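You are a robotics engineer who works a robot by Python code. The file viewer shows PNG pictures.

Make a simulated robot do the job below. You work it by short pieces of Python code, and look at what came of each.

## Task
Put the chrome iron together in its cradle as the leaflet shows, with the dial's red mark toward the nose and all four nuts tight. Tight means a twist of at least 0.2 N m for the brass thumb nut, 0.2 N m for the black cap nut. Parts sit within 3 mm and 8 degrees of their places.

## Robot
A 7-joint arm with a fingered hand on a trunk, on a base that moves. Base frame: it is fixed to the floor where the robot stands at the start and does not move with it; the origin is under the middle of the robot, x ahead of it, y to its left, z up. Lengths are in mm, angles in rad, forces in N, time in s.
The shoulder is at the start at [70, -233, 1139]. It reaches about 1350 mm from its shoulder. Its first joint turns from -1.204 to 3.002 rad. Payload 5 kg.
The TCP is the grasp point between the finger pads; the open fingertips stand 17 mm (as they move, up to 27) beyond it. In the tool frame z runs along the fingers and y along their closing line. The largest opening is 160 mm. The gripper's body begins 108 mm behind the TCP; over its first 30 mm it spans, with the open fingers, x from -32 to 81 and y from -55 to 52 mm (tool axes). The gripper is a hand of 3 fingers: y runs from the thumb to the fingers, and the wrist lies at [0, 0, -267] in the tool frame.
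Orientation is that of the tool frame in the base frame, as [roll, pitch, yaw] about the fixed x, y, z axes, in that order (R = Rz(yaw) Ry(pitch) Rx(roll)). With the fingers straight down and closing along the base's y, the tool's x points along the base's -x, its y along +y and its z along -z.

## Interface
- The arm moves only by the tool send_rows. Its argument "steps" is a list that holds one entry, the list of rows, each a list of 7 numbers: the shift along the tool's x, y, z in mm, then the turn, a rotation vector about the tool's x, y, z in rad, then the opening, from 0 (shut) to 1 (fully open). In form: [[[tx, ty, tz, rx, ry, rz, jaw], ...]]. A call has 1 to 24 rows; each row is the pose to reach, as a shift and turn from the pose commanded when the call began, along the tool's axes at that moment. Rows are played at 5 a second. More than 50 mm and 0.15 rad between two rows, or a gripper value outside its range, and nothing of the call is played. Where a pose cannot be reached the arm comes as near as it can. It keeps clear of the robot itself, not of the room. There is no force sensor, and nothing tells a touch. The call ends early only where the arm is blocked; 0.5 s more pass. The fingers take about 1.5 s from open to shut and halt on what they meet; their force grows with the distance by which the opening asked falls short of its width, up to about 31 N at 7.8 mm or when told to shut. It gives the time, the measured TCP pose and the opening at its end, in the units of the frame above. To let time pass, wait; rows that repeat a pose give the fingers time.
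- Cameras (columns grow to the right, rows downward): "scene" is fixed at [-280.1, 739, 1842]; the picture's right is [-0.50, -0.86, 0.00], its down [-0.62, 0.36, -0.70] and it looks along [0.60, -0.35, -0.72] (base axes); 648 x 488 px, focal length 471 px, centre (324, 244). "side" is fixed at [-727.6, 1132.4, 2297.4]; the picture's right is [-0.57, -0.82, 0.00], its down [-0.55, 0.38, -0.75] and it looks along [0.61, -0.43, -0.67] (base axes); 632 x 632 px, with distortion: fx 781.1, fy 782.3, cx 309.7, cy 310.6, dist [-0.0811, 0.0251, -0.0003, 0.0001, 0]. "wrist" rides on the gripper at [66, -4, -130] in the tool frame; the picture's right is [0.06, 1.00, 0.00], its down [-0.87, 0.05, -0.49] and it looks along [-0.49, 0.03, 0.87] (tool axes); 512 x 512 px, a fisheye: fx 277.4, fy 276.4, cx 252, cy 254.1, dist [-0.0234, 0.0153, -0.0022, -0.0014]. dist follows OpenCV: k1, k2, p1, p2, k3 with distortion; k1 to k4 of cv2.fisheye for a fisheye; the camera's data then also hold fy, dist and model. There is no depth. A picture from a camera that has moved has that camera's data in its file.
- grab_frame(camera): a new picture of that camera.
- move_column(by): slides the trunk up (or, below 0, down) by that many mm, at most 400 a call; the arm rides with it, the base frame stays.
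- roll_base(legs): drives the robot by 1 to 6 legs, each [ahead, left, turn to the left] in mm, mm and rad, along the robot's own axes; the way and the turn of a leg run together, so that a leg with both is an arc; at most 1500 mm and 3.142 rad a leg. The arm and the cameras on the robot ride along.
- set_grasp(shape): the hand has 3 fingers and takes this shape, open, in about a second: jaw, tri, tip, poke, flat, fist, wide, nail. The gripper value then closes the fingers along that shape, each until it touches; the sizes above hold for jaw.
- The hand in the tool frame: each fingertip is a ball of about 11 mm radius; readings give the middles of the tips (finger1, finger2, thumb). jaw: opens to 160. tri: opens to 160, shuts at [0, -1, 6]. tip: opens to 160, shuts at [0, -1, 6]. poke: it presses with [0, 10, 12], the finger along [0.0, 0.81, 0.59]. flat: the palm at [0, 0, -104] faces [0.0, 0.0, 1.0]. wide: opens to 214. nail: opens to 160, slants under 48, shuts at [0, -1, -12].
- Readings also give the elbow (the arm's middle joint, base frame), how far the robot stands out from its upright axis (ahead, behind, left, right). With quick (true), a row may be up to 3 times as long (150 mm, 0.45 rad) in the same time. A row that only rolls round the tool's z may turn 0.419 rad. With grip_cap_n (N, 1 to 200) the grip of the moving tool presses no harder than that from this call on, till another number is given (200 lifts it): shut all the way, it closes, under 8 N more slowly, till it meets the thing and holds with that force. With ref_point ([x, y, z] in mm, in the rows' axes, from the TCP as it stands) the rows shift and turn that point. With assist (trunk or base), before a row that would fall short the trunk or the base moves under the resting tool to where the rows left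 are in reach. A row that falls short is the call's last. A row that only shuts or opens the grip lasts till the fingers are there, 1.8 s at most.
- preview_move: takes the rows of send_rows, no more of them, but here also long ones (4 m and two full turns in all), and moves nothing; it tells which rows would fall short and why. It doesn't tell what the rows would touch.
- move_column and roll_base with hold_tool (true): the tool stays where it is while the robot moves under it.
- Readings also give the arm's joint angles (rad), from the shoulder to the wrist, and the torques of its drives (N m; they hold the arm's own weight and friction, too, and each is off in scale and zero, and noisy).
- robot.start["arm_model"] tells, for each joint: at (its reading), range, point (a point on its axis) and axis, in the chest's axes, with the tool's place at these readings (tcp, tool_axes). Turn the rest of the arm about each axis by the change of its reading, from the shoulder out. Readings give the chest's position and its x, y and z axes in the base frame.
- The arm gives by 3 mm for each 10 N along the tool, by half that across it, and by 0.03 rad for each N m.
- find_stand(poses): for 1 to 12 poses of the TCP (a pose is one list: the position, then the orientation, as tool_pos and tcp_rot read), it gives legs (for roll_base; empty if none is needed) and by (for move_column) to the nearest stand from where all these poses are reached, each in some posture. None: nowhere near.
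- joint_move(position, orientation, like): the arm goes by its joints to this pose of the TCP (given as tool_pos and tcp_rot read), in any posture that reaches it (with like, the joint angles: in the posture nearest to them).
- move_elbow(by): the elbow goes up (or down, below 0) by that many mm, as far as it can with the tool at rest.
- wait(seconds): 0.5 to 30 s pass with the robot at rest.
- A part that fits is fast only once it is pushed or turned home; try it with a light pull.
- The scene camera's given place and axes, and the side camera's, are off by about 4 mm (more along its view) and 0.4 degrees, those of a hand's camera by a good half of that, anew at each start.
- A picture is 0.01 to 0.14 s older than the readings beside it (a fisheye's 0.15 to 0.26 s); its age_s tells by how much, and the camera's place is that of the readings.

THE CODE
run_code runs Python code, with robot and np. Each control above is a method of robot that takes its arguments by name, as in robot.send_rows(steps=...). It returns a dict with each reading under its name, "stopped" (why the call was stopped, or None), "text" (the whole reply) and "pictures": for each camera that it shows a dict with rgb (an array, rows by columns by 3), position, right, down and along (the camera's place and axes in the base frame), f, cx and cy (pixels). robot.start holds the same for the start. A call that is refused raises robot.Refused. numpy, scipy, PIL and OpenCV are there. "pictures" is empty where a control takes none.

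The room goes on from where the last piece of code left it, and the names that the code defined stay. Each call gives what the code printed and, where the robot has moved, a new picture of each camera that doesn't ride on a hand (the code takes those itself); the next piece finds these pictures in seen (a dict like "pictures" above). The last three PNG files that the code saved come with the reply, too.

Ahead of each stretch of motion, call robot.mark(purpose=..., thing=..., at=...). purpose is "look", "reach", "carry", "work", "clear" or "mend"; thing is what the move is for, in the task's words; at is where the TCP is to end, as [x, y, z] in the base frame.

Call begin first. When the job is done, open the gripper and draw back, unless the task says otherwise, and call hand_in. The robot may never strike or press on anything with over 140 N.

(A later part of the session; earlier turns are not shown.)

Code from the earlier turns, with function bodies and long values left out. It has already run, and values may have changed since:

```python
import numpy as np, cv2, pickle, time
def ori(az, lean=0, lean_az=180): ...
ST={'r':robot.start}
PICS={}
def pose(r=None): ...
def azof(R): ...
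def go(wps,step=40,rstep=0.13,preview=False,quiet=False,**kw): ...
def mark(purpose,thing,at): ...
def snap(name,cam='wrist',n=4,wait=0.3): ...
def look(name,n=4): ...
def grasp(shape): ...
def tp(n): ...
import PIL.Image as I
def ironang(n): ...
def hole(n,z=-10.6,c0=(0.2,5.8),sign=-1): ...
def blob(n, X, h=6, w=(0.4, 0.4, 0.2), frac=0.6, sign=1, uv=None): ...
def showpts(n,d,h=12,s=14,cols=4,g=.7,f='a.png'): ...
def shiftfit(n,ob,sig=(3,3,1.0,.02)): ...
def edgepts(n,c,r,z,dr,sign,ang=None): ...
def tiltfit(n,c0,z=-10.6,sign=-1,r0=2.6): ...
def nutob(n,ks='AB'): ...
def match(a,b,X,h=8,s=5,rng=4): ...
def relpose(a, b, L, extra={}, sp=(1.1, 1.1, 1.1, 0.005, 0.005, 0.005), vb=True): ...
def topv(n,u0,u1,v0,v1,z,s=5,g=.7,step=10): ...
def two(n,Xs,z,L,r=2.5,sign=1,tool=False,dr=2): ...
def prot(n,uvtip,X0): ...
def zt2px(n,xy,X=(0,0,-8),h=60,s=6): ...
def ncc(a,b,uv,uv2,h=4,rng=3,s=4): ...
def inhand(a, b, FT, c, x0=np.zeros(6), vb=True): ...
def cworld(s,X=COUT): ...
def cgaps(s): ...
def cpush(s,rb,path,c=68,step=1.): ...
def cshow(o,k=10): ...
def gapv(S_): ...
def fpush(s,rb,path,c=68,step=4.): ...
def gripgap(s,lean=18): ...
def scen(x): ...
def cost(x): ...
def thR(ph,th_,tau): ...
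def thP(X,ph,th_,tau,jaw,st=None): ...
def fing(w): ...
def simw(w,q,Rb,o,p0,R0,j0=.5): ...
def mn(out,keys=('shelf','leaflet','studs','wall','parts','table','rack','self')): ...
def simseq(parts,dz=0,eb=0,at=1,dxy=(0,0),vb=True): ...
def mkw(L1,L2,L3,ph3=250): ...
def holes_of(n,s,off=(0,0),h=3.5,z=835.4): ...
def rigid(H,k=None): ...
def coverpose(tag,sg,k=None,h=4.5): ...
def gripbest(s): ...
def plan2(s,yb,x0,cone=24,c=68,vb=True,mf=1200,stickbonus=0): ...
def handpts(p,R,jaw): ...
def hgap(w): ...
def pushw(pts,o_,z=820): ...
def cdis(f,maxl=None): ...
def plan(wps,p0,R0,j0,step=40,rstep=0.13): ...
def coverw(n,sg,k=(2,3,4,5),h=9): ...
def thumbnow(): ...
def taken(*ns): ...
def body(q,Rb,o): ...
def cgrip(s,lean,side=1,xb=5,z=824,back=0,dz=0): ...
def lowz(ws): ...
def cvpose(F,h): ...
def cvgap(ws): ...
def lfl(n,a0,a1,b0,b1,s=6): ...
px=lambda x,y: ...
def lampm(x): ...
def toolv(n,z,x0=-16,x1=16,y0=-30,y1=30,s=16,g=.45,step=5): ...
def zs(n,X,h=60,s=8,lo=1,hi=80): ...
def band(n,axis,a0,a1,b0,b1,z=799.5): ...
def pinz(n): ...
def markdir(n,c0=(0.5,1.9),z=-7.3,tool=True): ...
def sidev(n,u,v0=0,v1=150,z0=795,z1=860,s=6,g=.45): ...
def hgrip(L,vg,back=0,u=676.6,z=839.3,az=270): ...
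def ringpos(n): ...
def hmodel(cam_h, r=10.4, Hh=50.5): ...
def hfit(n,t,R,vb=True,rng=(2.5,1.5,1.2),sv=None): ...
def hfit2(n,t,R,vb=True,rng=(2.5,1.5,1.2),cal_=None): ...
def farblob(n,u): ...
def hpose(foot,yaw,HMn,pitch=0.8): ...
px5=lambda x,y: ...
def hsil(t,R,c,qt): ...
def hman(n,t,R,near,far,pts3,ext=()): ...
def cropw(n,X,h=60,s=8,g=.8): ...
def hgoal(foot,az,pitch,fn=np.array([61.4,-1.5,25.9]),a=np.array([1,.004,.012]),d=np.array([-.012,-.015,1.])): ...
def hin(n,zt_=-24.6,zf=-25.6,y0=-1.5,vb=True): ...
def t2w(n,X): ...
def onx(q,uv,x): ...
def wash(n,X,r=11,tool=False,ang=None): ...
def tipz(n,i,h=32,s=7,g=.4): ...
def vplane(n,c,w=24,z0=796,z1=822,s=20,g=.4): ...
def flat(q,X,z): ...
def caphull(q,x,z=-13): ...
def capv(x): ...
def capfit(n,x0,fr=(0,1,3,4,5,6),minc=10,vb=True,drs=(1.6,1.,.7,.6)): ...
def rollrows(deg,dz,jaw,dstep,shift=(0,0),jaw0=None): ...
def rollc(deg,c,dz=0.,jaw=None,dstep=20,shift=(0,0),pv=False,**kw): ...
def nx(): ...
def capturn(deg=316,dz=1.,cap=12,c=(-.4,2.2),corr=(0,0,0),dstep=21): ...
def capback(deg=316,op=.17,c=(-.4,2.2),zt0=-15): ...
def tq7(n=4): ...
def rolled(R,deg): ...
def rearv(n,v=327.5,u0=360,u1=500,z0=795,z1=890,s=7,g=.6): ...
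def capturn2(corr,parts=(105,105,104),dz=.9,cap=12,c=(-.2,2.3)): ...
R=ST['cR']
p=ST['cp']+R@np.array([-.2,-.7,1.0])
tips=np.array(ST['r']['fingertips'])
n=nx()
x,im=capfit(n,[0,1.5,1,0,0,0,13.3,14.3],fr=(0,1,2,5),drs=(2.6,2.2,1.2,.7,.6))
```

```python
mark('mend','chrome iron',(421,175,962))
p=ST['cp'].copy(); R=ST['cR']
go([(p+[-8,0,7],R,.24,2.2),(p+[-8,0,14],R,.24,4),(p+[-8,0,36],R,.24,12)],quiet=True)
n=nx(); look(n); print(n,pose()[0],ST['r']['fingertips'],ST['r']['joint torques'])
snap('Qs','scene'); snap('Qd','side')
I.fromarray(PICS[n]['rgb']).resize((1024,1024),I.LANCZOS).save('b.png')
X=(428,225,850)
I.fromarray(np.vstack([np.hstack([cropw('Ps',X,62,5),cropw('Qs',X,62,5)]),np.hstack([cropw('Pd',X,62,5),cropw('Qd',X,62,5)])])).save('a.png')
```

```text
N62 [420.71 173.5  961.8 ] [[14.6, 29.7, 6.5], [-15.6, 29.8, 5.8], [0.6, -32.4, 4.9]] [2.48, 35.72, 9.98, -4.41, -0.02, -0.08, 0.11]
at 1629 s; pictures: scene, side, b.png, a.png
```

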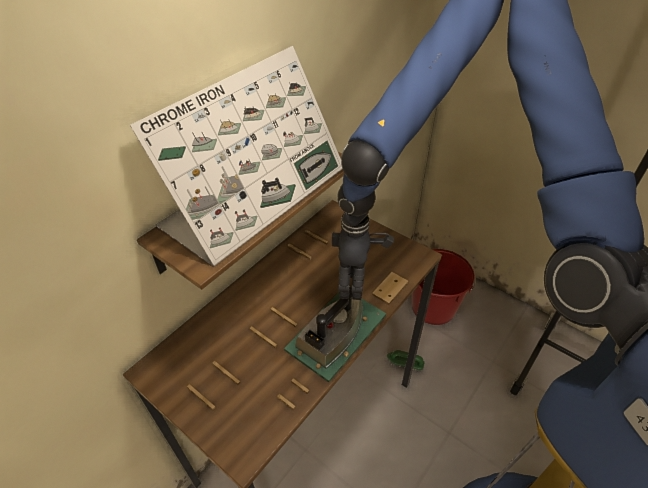

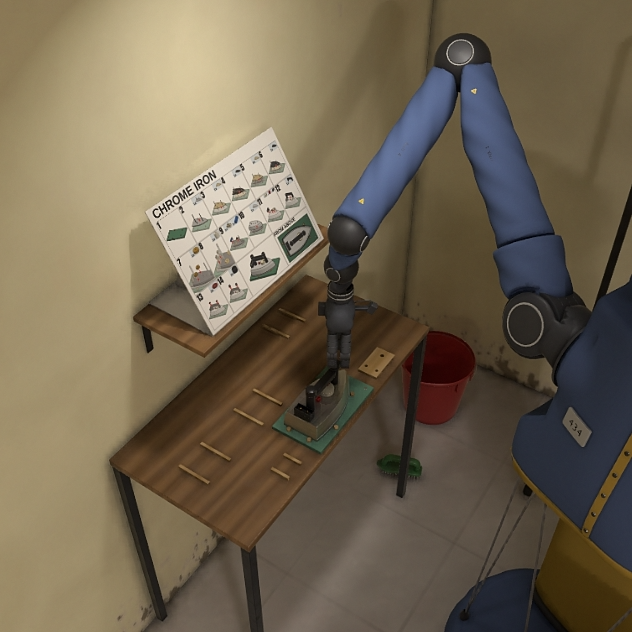

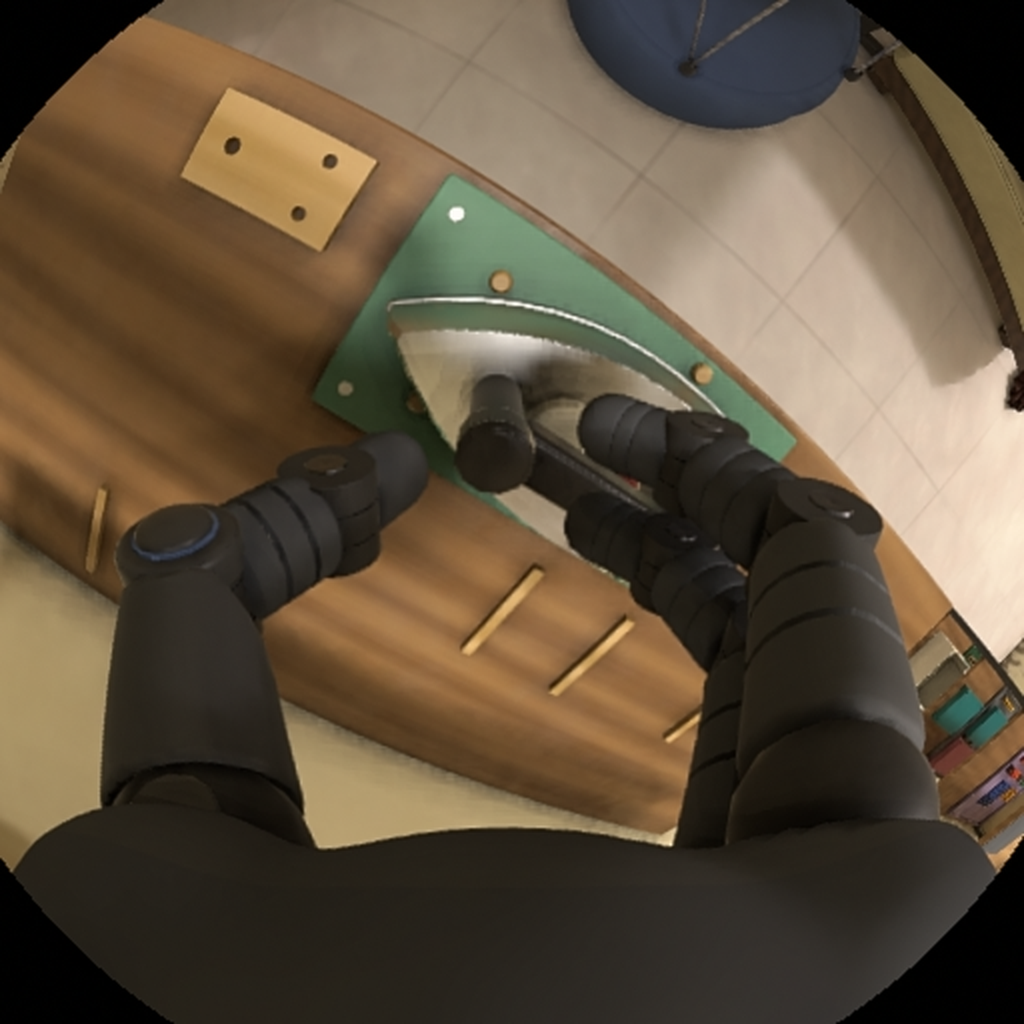

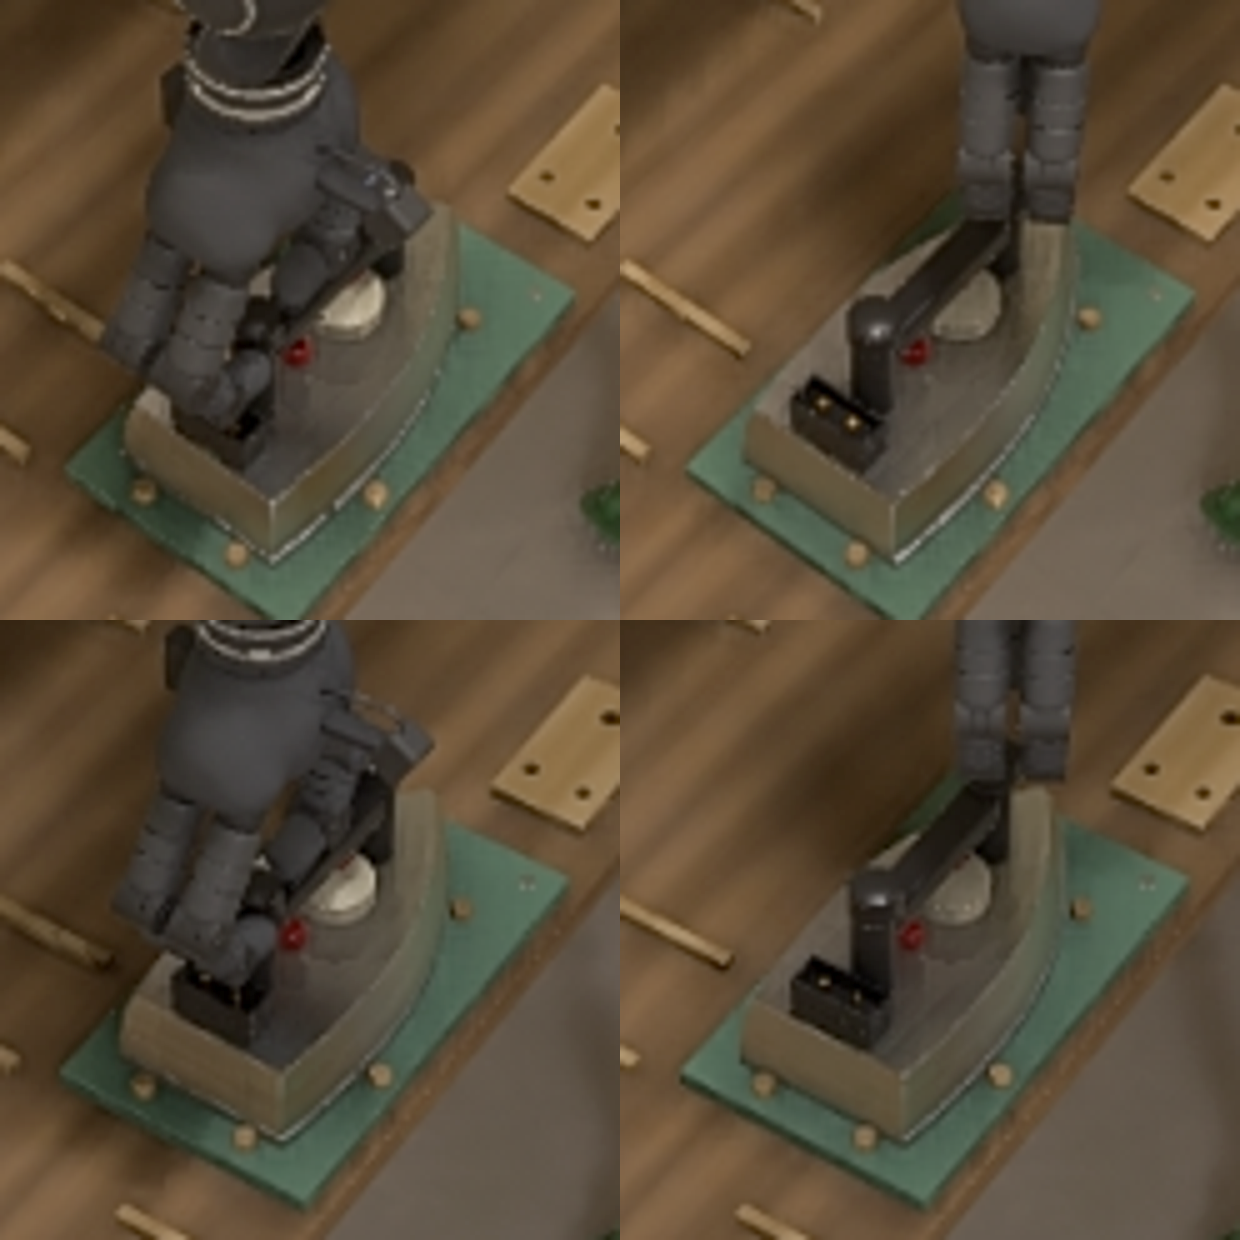

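```python
snap('N63',wait=0,n=8)
ims=[]
for m,zt_ in (('N48',14),('N53',-16),('N57',15.5),('N58',1),('N63',36.5)):
    X0=PICS[m]['tR'].T@(np.array([428.4,176.5,925.5])-PICS[m]['tp'])
    x,im=capfit(m,[X0[0],X0[1],X0[2],0,0,0,13.3,14.3],fr=(0,1,5,6),drs=(2.2,1.2,.7,.5)); W=t2w(m,x[:3]); print('   world phase',round((azof(PICS[m]['tR'])-x[5])%30,1),W)
    ims.append(topv(m,W[0]-20,W[0]+20,W[1]-20,W[1]+20,W[2],s=11,g=.45))
m='N61'; ims.append(topv(m,418,458,157,197,925,s=11,g=.45))
ims=[i[:438,:438] for i in ims]
I.fromarray(np.vstack([np.hstack(ims[:3]),np.hstack(ims[3:])])).save('a.png')
```

```text
N48 top [-0.58  3.49 14.4 ] bot [-0.58  3.49 28.7 ] tilt [0. 0.] ph 13.3 R,H [13.4 14.3] n 88 rms 0.17
   world phase 24.9 [426.59 176.52 925.5 ]
N53 top [  0.59   2.76 -14.89] bot [ 0.59  2.76 -0.59] tilt [0. 0.] ph 16.0 R,H [13.45 14.3 ] n 114 rms 0.19
   world phase 25.2 [427.85 176.55 925.5 ]
N57 top [ 1.16  3.32 15.7 ] bot [ 1.16  3.32 30.  ] tilt [0. 0.] ph 7.0 R,H [13.24 14.3 ] n 87 rms 0.18
   world phase 24.1 [428.11 176.69 925.5 ]
N58 top [0.37 0.67 0.7 ] bot [ 0.37  0.67 15.  ] tilt [0. 0.] ph 8.8 R,H [13.16 14.3 ] n 107 rms 0.21
   world phase 22.3 [427.9  176.41 925.5 ]
N63 top [-7.6  -1.41 36.29] bot [-7.6  -1.41 50.59] tilt [0. 0.] ph 19.5 R,H [13.35 14.3 ] n 81 rms 0.19
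   world phase 11.6 [427.91 176.22 925.5 ]
at 1629 s; pictures: a.png
```

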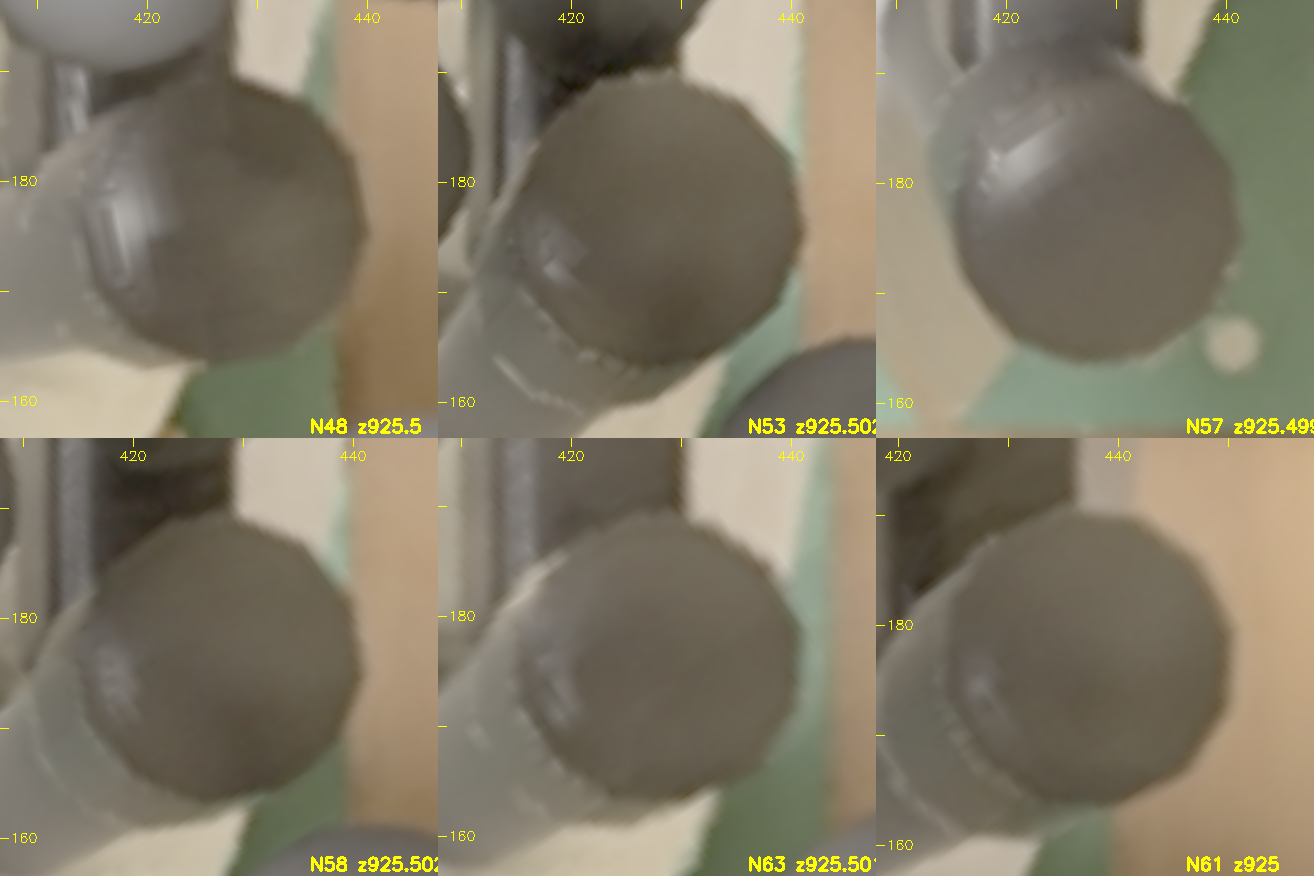

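```python
mark('mend','front black cap nut',(429,174.5,910.5))
grasp('nail')
R1=ori(211); nut=np.array([428.0,176.4,0]); tgt=nut-R1@np.array([0.3,2.4,0]); tgt[2]=910.9
off=np.array([2.8,0.,-2.8]); c=tgt-off
go([(c+[0,0,36],R1,.18),(c+[0,0,36],R1,.18),(c,R1,.18,13)],quiet=True)
n=nx(); n=n if n!='N63' else nx(); look(n); print(n,pose()[0],ST['cp'],ST['r']['fingertips'],ST['r']['joint torques'])
x,im=capfit(n,[0,2.4,pose()[0][2]-926.3,0,0,0,13.3,14.3],fr=(0,1,2,5),drs=(2.6,2.2,1.2,.7,.6)); print('   world phase',round((azof(PICS[n]['tR'])-x[5])%30,1),t2w(n,x[:3]))
I.fromarray(im).save('a.png'); I.fromarray(PICS[n]['rgb']).resize((1024,1024),I.LANCZOS).save('b.png')
```

```text
[[14.8, 89.0, 7.1], [-14.8, 88.4, 6.6], [-0.1, -90.8, 6.8]] 159.9
N64 [424.8  172.13 911.4 ] [426.69 174.5  913.7 ] [[14.8, 26.0, -12.1], [-15.5, 40.8, -5.0], [0.4, -35.0, -12.3]] [6.34, 39.02, 13.62, -11.56, 1.61, -3.62, 0.83]
N64 top [-7.68  1.05 -4.65] bot [-7.68  1.05  9.65] tilt [0. 0.] ph 4.3 R,H [13.3 14.3] n 54 rms 0.3
   world phase 27.7 [430.78 177.07 916.03]
at 1633 s; pictures: scene, side, a.png, b.png
```

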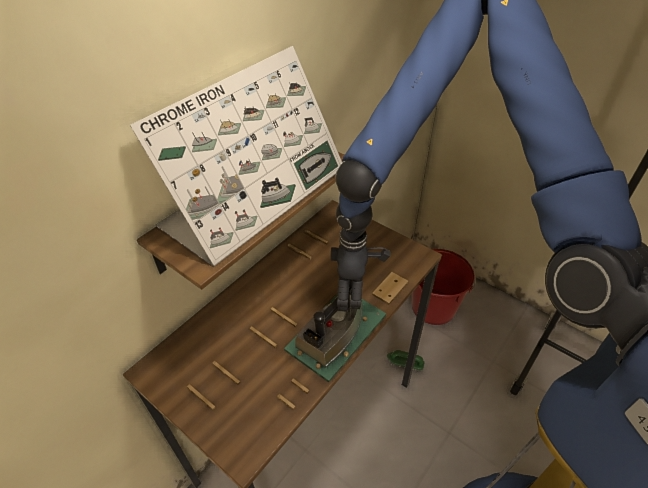

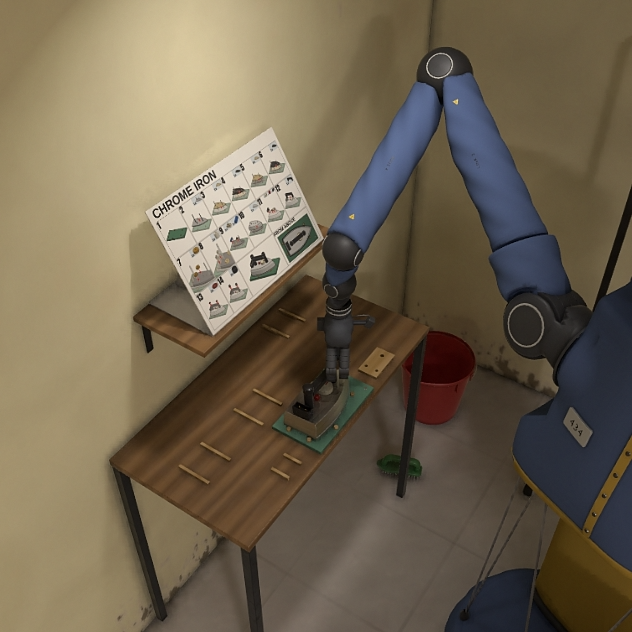

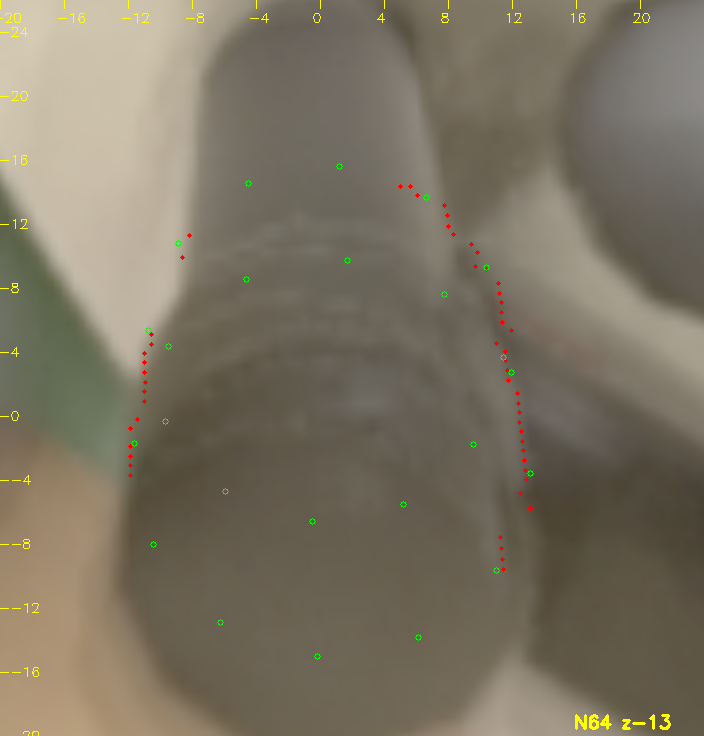

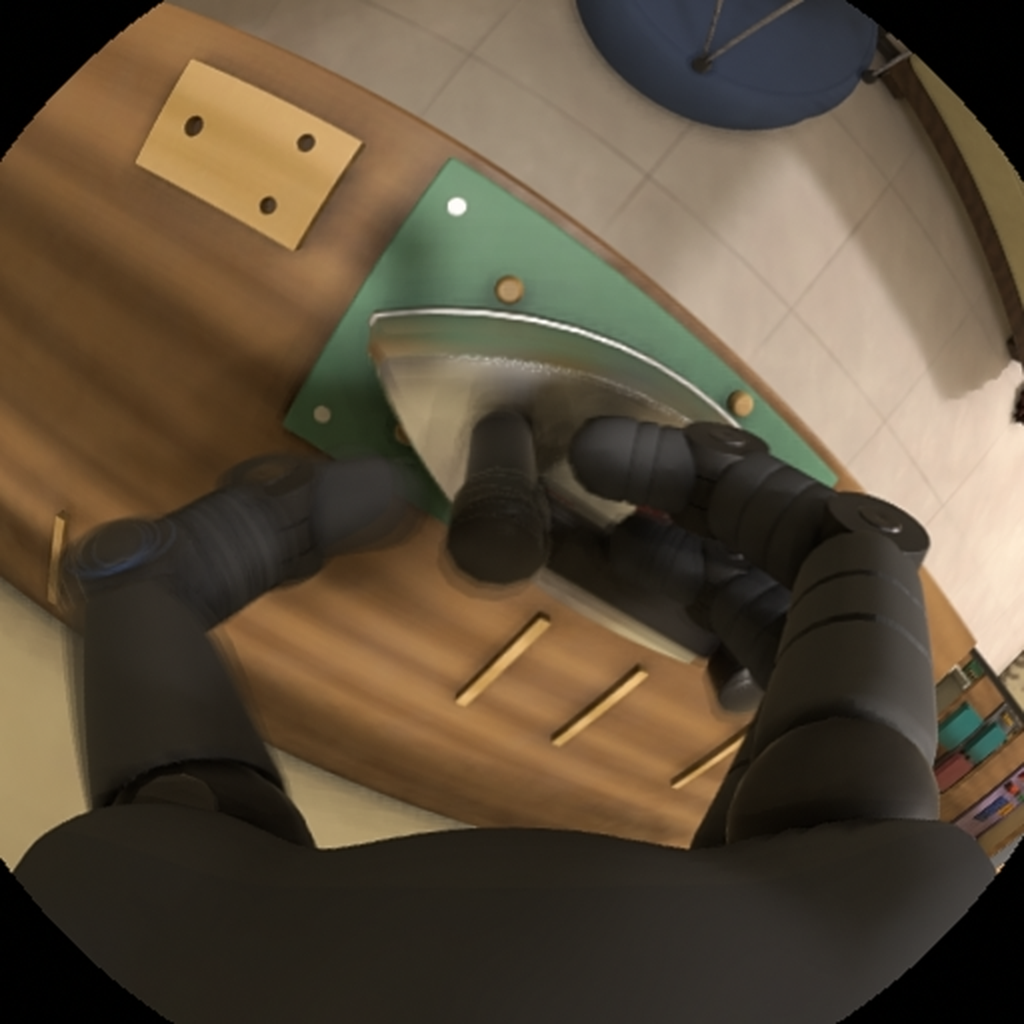

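```python
mark('mend','chrome iron',(427,174.5,940))
p=ST['cp'].copy(); R=ST['cR']
go([(p+[-3,0,9],R,.18,2.4),(p+[-3,0,16],R,.18,4),(p+[0,0,30],R,.18,8)],quiet=True)
n=nx(); look(n); print(n,pose()[0],ST['r']['fingertips'],ST['r']['joint torques'])
snap('Rs','scene'); snap('Rd','side')
X0=PICS[n]['tR'].T@(np.array([428.0,176.4,925.5])-PICS[n]['tp'])
x,im=capfit(n,[X0[0],X0[1],X0[2],0,0,0,13.3,14.3],fr=(0,1,5,6),drs=(2.6,2.2,1.2,.7,.5)); print('   world phase',round((azof(PICS[n]['tR'])-x[5])%30,1),t2w(n,x[:3]))
I.fromarray(im).save('c.png')
I.fromarray(PICS[n]['rgb']).resize((1024,1024),I.LANCZOS).save('b.png')
X=(428,225,850)
I.fromarray(np.vstack([np.hstack([cropw('Qs',X,62,5),cropw('Rs',X,62,5)]),np.hstack([cropw('Qd',X,62,5),cropw('Rd',X,62,5)])])).save('a.png')
```

```text
N65 [428.8  173.05 940.3 ] [[14.3, 24.1, -11.0], [-14.9, 24.4, -12.4], [0.5, -27.5, -13.3]] [2.66, 35.93, 10.77, -3.71, 0.04, -0.01, 0.14]
N65 top [-1.18  2.59 14.8 ] bot [-1.18  2.59 29.1 ] tilt [0. 0.] ph 19.7 R,H [13.2 14.3] n 95 rms 0.18
   world phase 11.4 [428.48 175.87 925.5 ]
at 1635 s; pictures: scene, side, c.png, b.png, a.png
```

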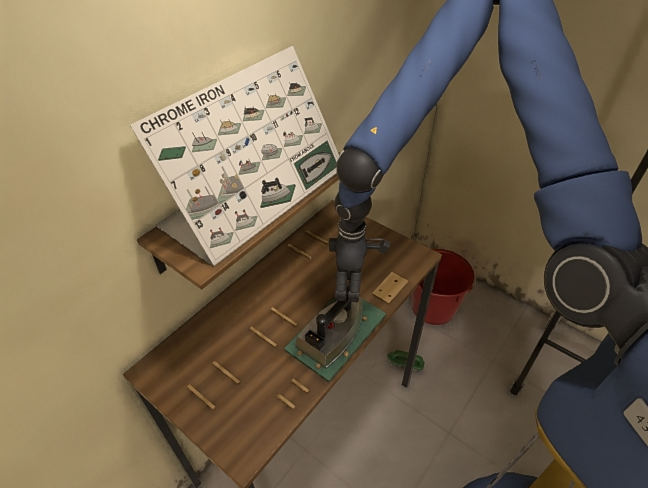

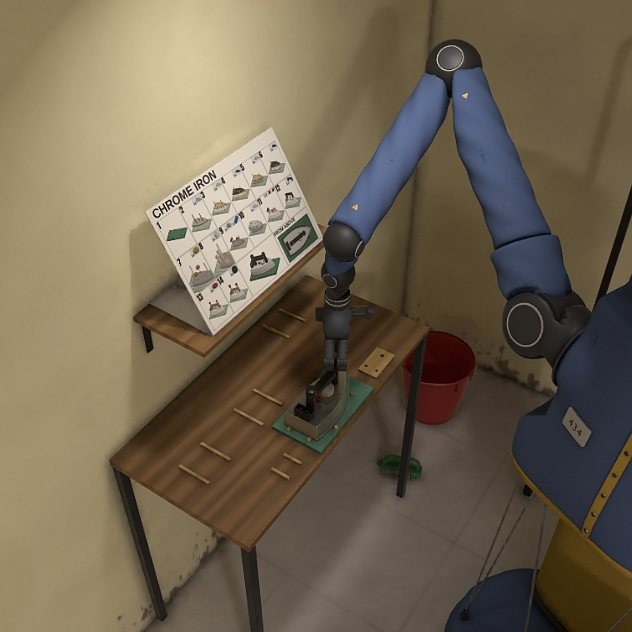

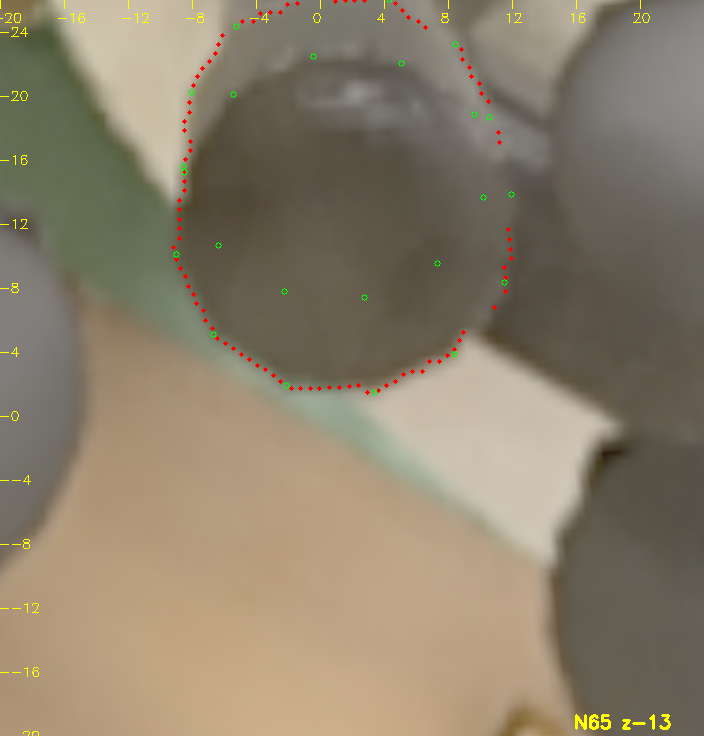

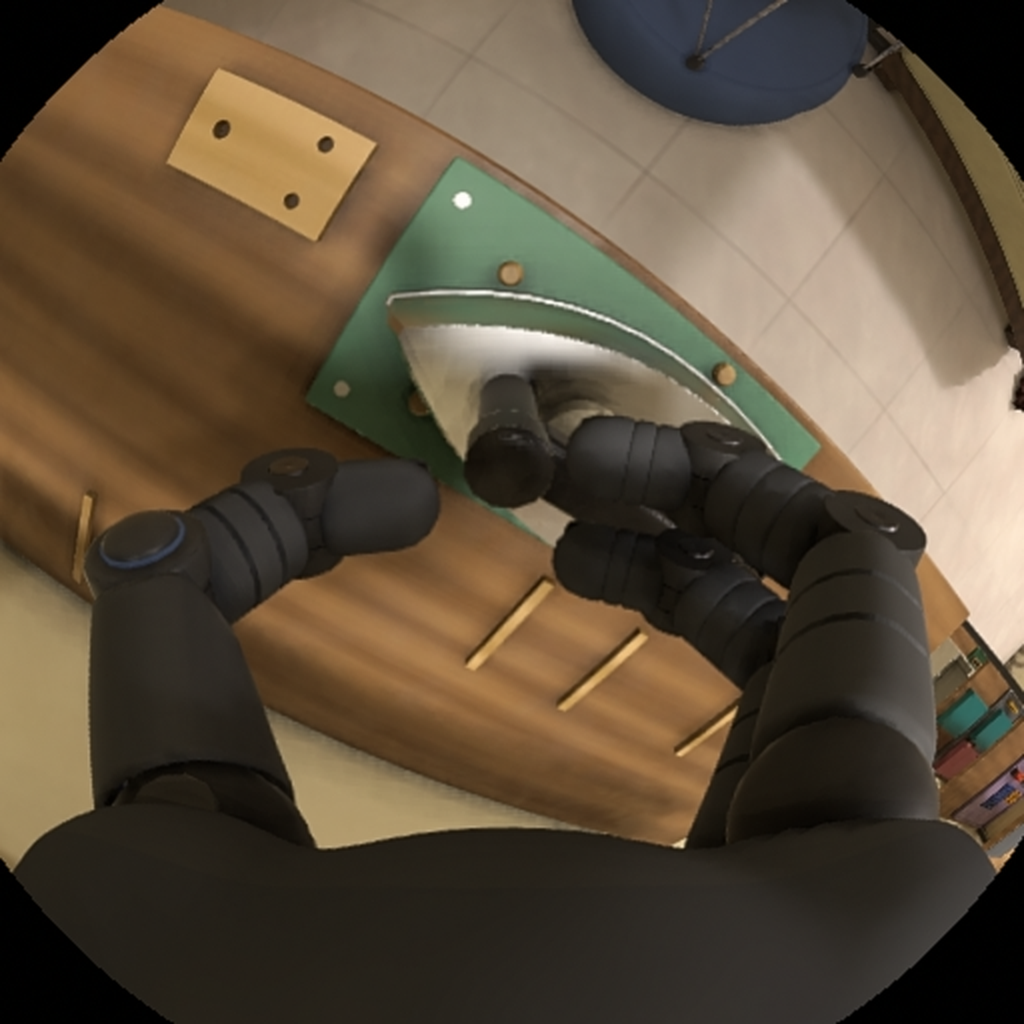

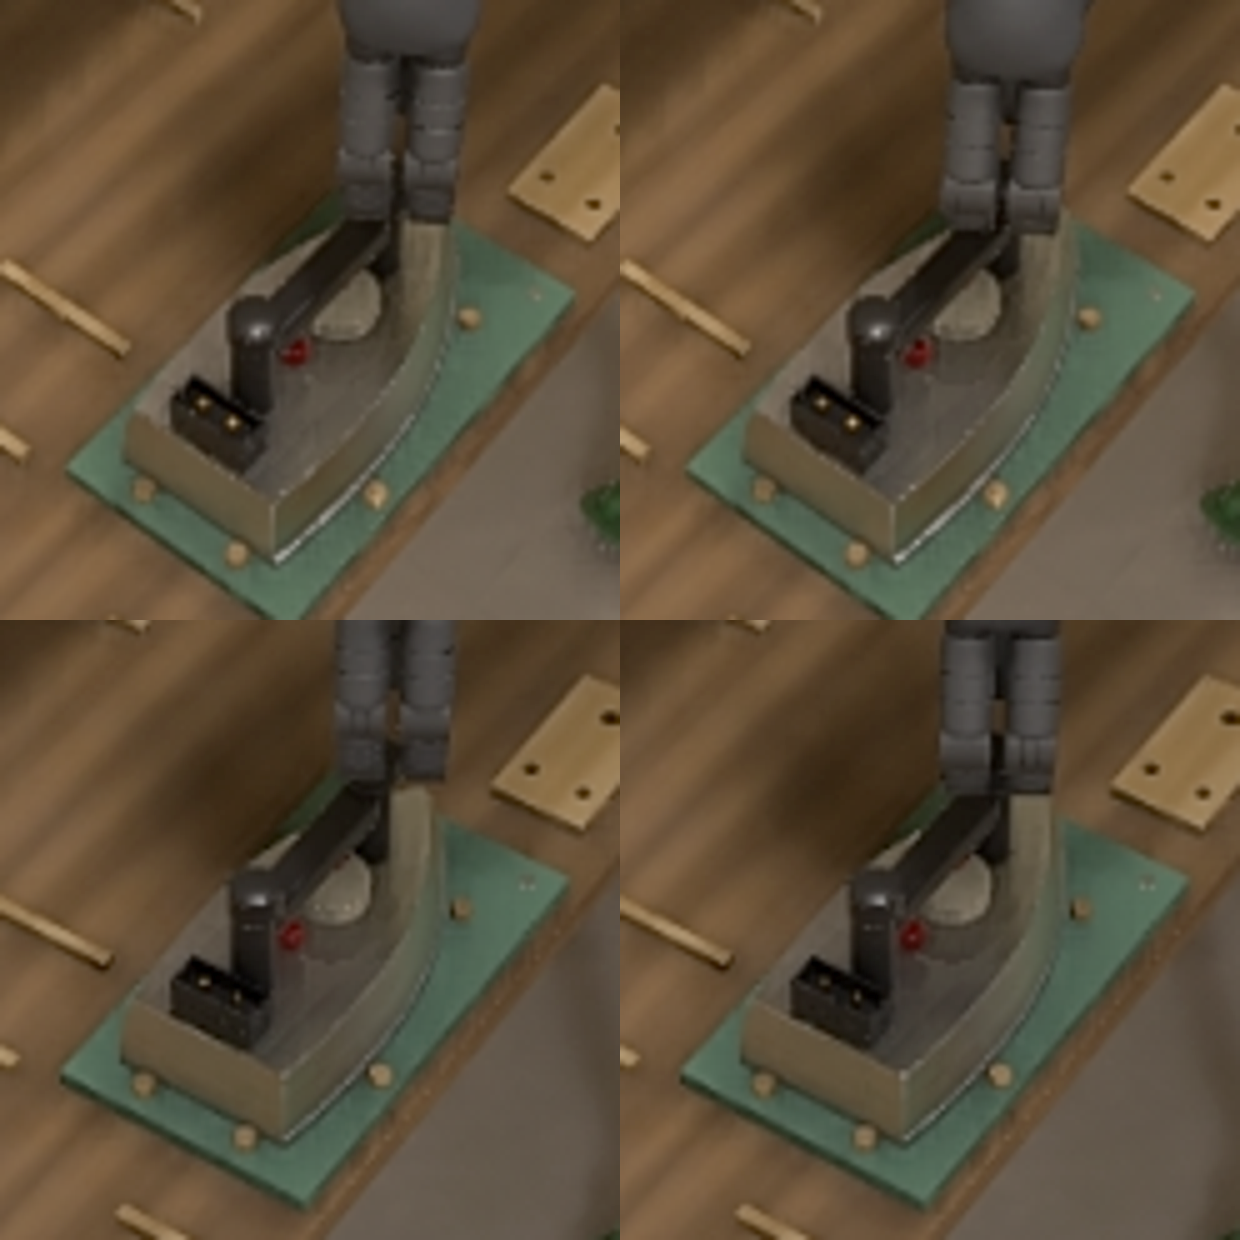

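```python
mark('mend','front black cap nut',(429.5,174,910.5))
R=ST['cR']; p=ST['cp']+R@np.array([-1.3,.2,29.7])
go([(p,R,.18,12)],quiet=True)
n=nx(); look(n); print(n,pose()[0],ST['cp'],ST['r']['fingertips'],ST['r']['joint torques'])
x,im=capfit(n,[0,2.4,pose()[0][2]-926.3,0,0,0,13.3,14.3],fr=(0,1,2,5),drs=(2.6,2.2,1.2,.7,.6)); print('   world phase',round((azof(PICS[n]['tR'])-x[5])%30,1),t2w(n,x[:3]))
I.fromarray(im).save('a.png'); I.fromarray(PICS[n]['rgb']).resize((1024,1024),I.LANCZOS).save('b.png')
```

```text
N66 [430.02 174.82 909.7 ] [427.7  175.34 914.  ] [[14.3, 24.1, -11.0], [-14.9, 24.4, -12.4], [0.5, -27.5, -13.3]] [3.89, 37.81, 10.06, -3.48, -0.02, -0.03, 0.06]
N66 top [  0.27   2.29 -15.07] bot [ 0.27  2.29 -0.77] tilt [0. 0.] ph 20.2 R,H [13.3 14.3] n 132 rms 0.23
   world phase 10.9 [428.62 176.66 924.77]
at 1637 s; pictures: scene, side, a.png, b.png
```

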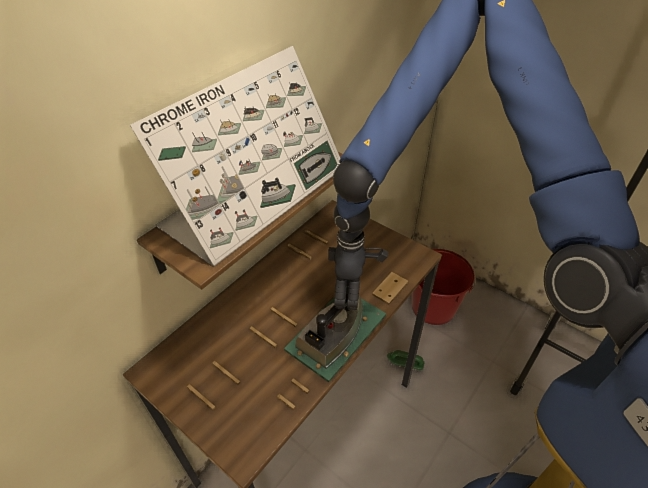

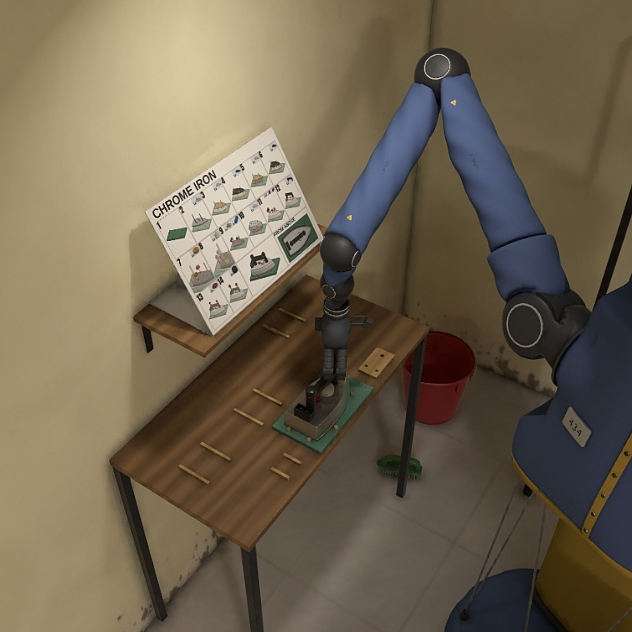

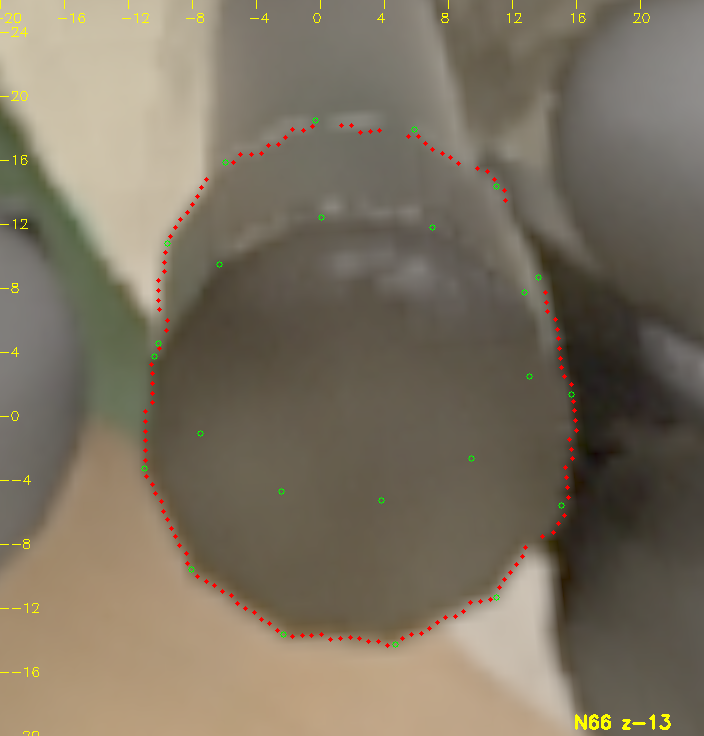

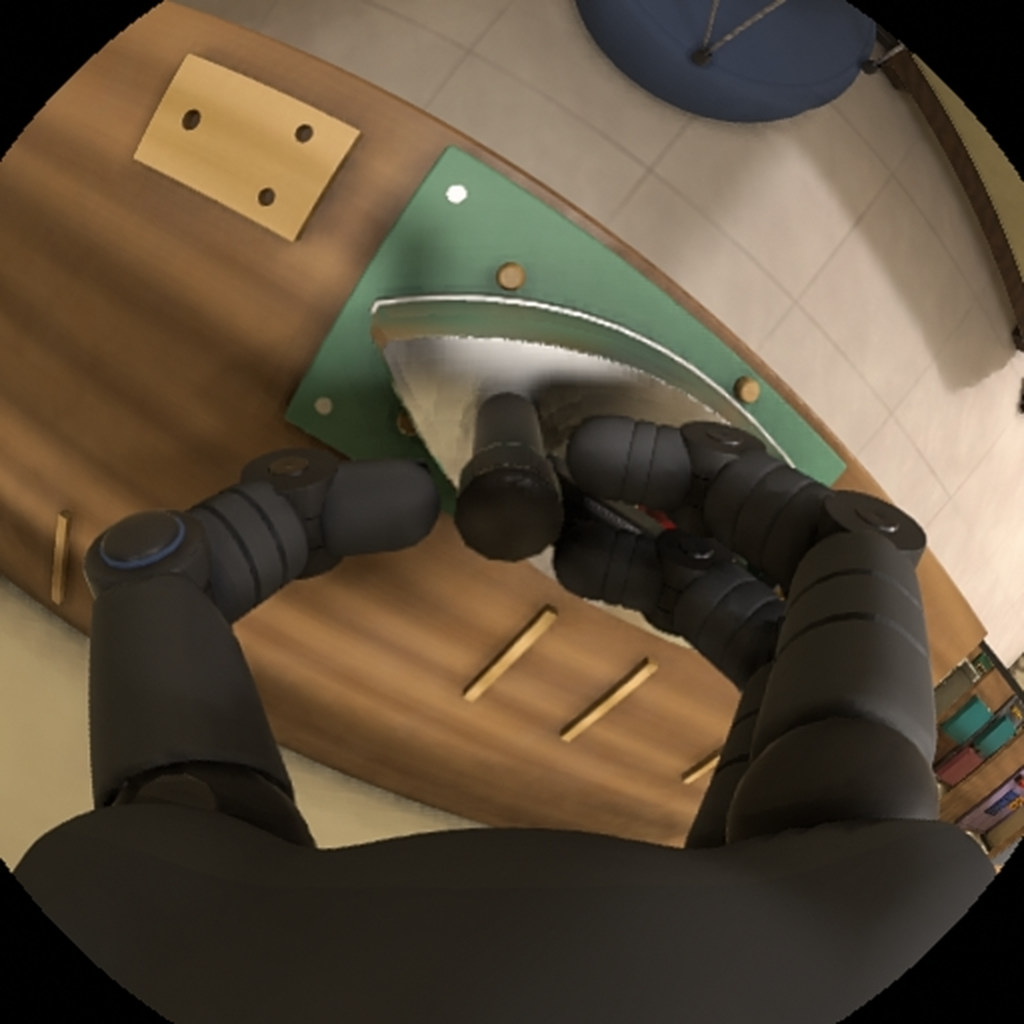

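```python
mark('work','front black cap nut',(429,174.5,910))
R=ST['cR']; p=ST['cp']
go([(p,R,0.),(p,R,0.)],quiet=True,grip_cap_n=14)
tips=np.array(ST['r']['fingertips']); print(tips.tolist(),ST['r']['opening'],ST['r']['joint torques'],pose()[0])
if tips[0,1]>13 and tips[1,1]>13 and tips[:,2].min()>-15.5:
    rollc(46,(-.2,2.3),jaw=0.,dstep=23,shift=(-.8,0)); print(ST['r']['fingertips'])
    n=nx(); look(n,n=2); print(n,pose()[0],ST['r']['fingertips'],ST['r']['joint torques'])
    x,im=capfit(n,[-.3,2.5,-15.5,0,0,0,13.3,14.3],fr=(0,1,5,6),drs=(2.2,1.2,.7,.6)); print('   world phase',round((azof(PICS[n]['tR'])-x[5])%30,1))
    I.fromarray(im).save('a.png'); I.fromarray(PICS[n]['rgb']).resize((1024,1024),I.LANCZOS).save('b.png')
```

```text
[[15.4, 17.3, -11.8], [-14.6, 17.5, -12.0], [0.1, -21.2, -13.7]] 15.6 [4.46, 39.21, 10.39, -3.77, -0.43, -0.28, 0.14] [429.95 175.18 909.3 ]
t 1638.9 stop None open 13.3 j7 1.834 tq [5.14, 40.85, 12.34, -9.51, -0.51, -2.26, 0.28] meas-cmd [ 0.6  0.8 -4.9]
[[14.6, 10.9, -14.0], [-14.8, 19.3, -10.6], [0.1, -19.5, -13.9]]
N67 [427.22 176.45 909.3 ] [[14.6, 10.9, -14.0], [-14.8, 19.3, -10.6], [0.1, -19.5, -13.9]] [4.56, 40.23, 11.96, -9.01, -0.41, -2.21, 0.36]
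N67 top [ -3.27   2.06 -15.5 ] bot [-3.27  2.06 -1.2 ] tilt [0. 0.] ph 5.0 R,H [13.34 14.3 ] n 57 rms 0.17
   world phase 10.6
at 1639 s; pictures: scene, side, a.png, b.png
```

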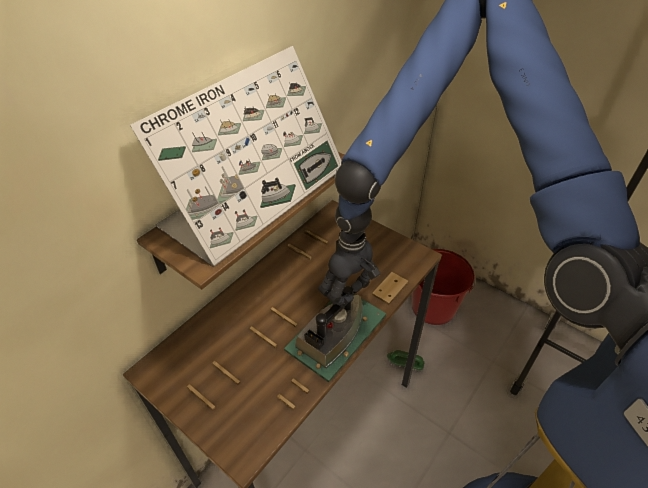

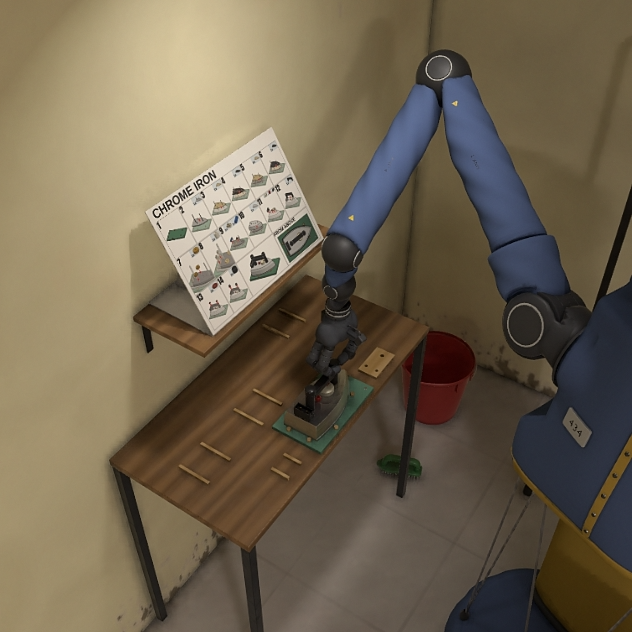

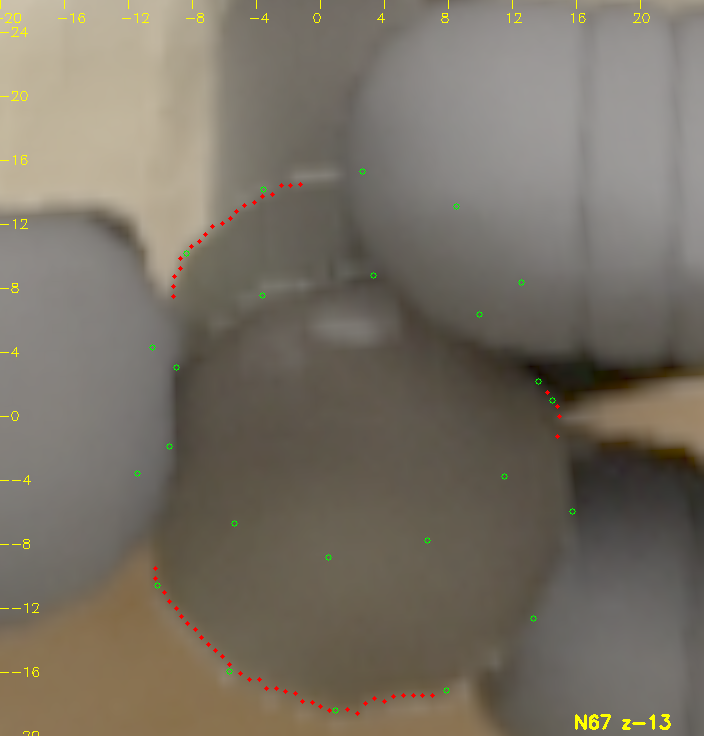

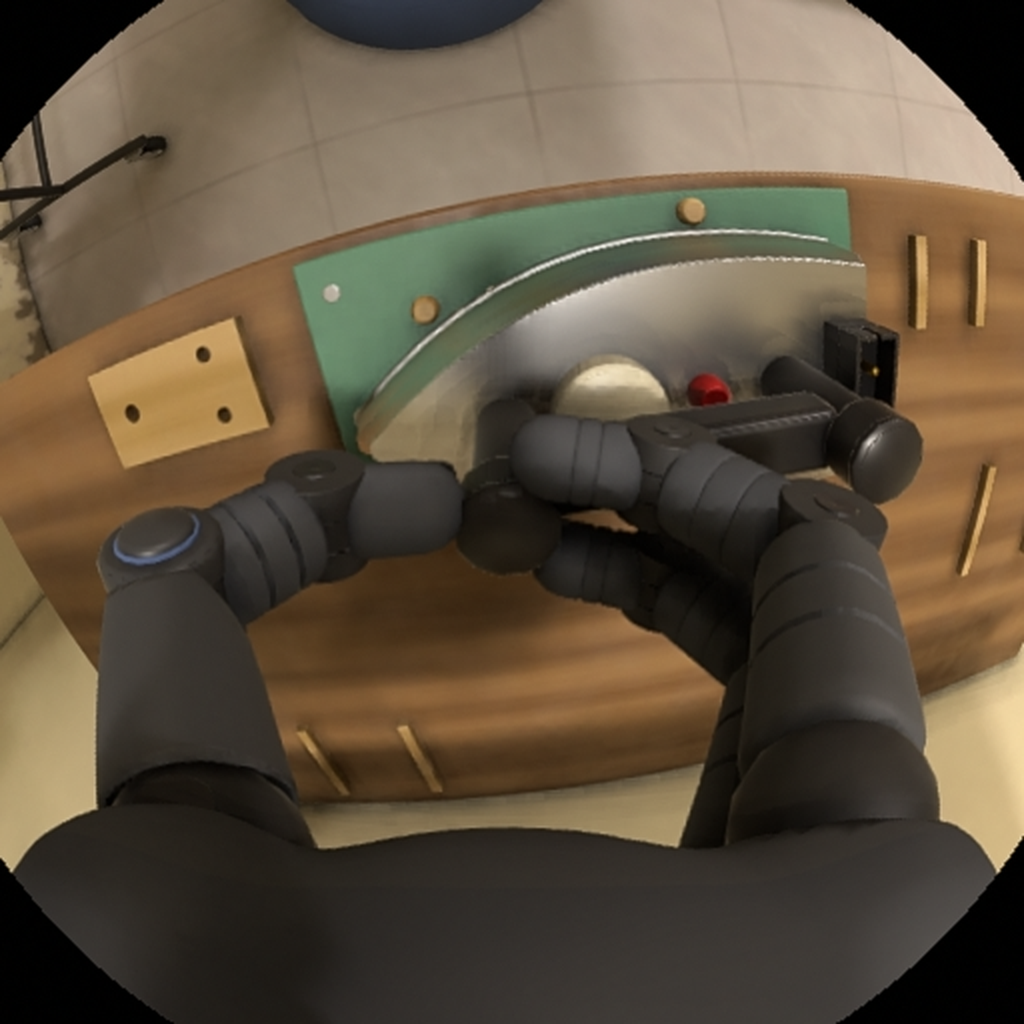

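```python
rollc(19,(-.2,2.3),jaw=0.,dstep=23,shift=(-.6,0)); print(ST['r']['fingertips'])
n=nx(); look(n,n=2); print(n,pose()[0],ST['r']['fingertips'],ST['r']['joint torques'])
x,im=capfit(n,[-2,2.5,-15.5,0,0,0,13.3,14.3],fr=(0,1,5,6),drs=(2.2,1.2,.7,.6)); print('   world phase',round((azof(PICS[n]['tR'])-x[5])%30,1))
I.fromarray(im).save('a.png'); I.fromarray(PICS[n]['rgb']).resize((1024,1024),I.LANCZOS).save('b.png')
```

```text
t 1640.0 stop None open 13.2 j7 2.169 tq [4.85, 41.16, 11.44, -7.79, -0.68, -1.95, 0.18] meas-cmd [ 1.9 -0.1 -2.7]
[[14.8, 14.1, -13.2], [-14.8, 19.3, -10.6], [0.1, -19.5, -13.9]]
N68 [427.95 175.84 911.8 ] [[15.0, 13.2, -12.2], [-14.8, 19.3, -10.6], [-0.5, -20.7, -13.0]] [3.96, 40.72, 11.37, -7.63, -1.03, -1.93, 0.3]
N68 top [ -2.15   2.   -15.5 ] bot [-2.15  2.   -1.2 ] tilt [0. 0.] ph 16.9 R,H [13.01 14.3 ] n 63 rms 0.2
   world phase 9.4
at 1640 s; pictures: scene, side, a.png, b.png
```

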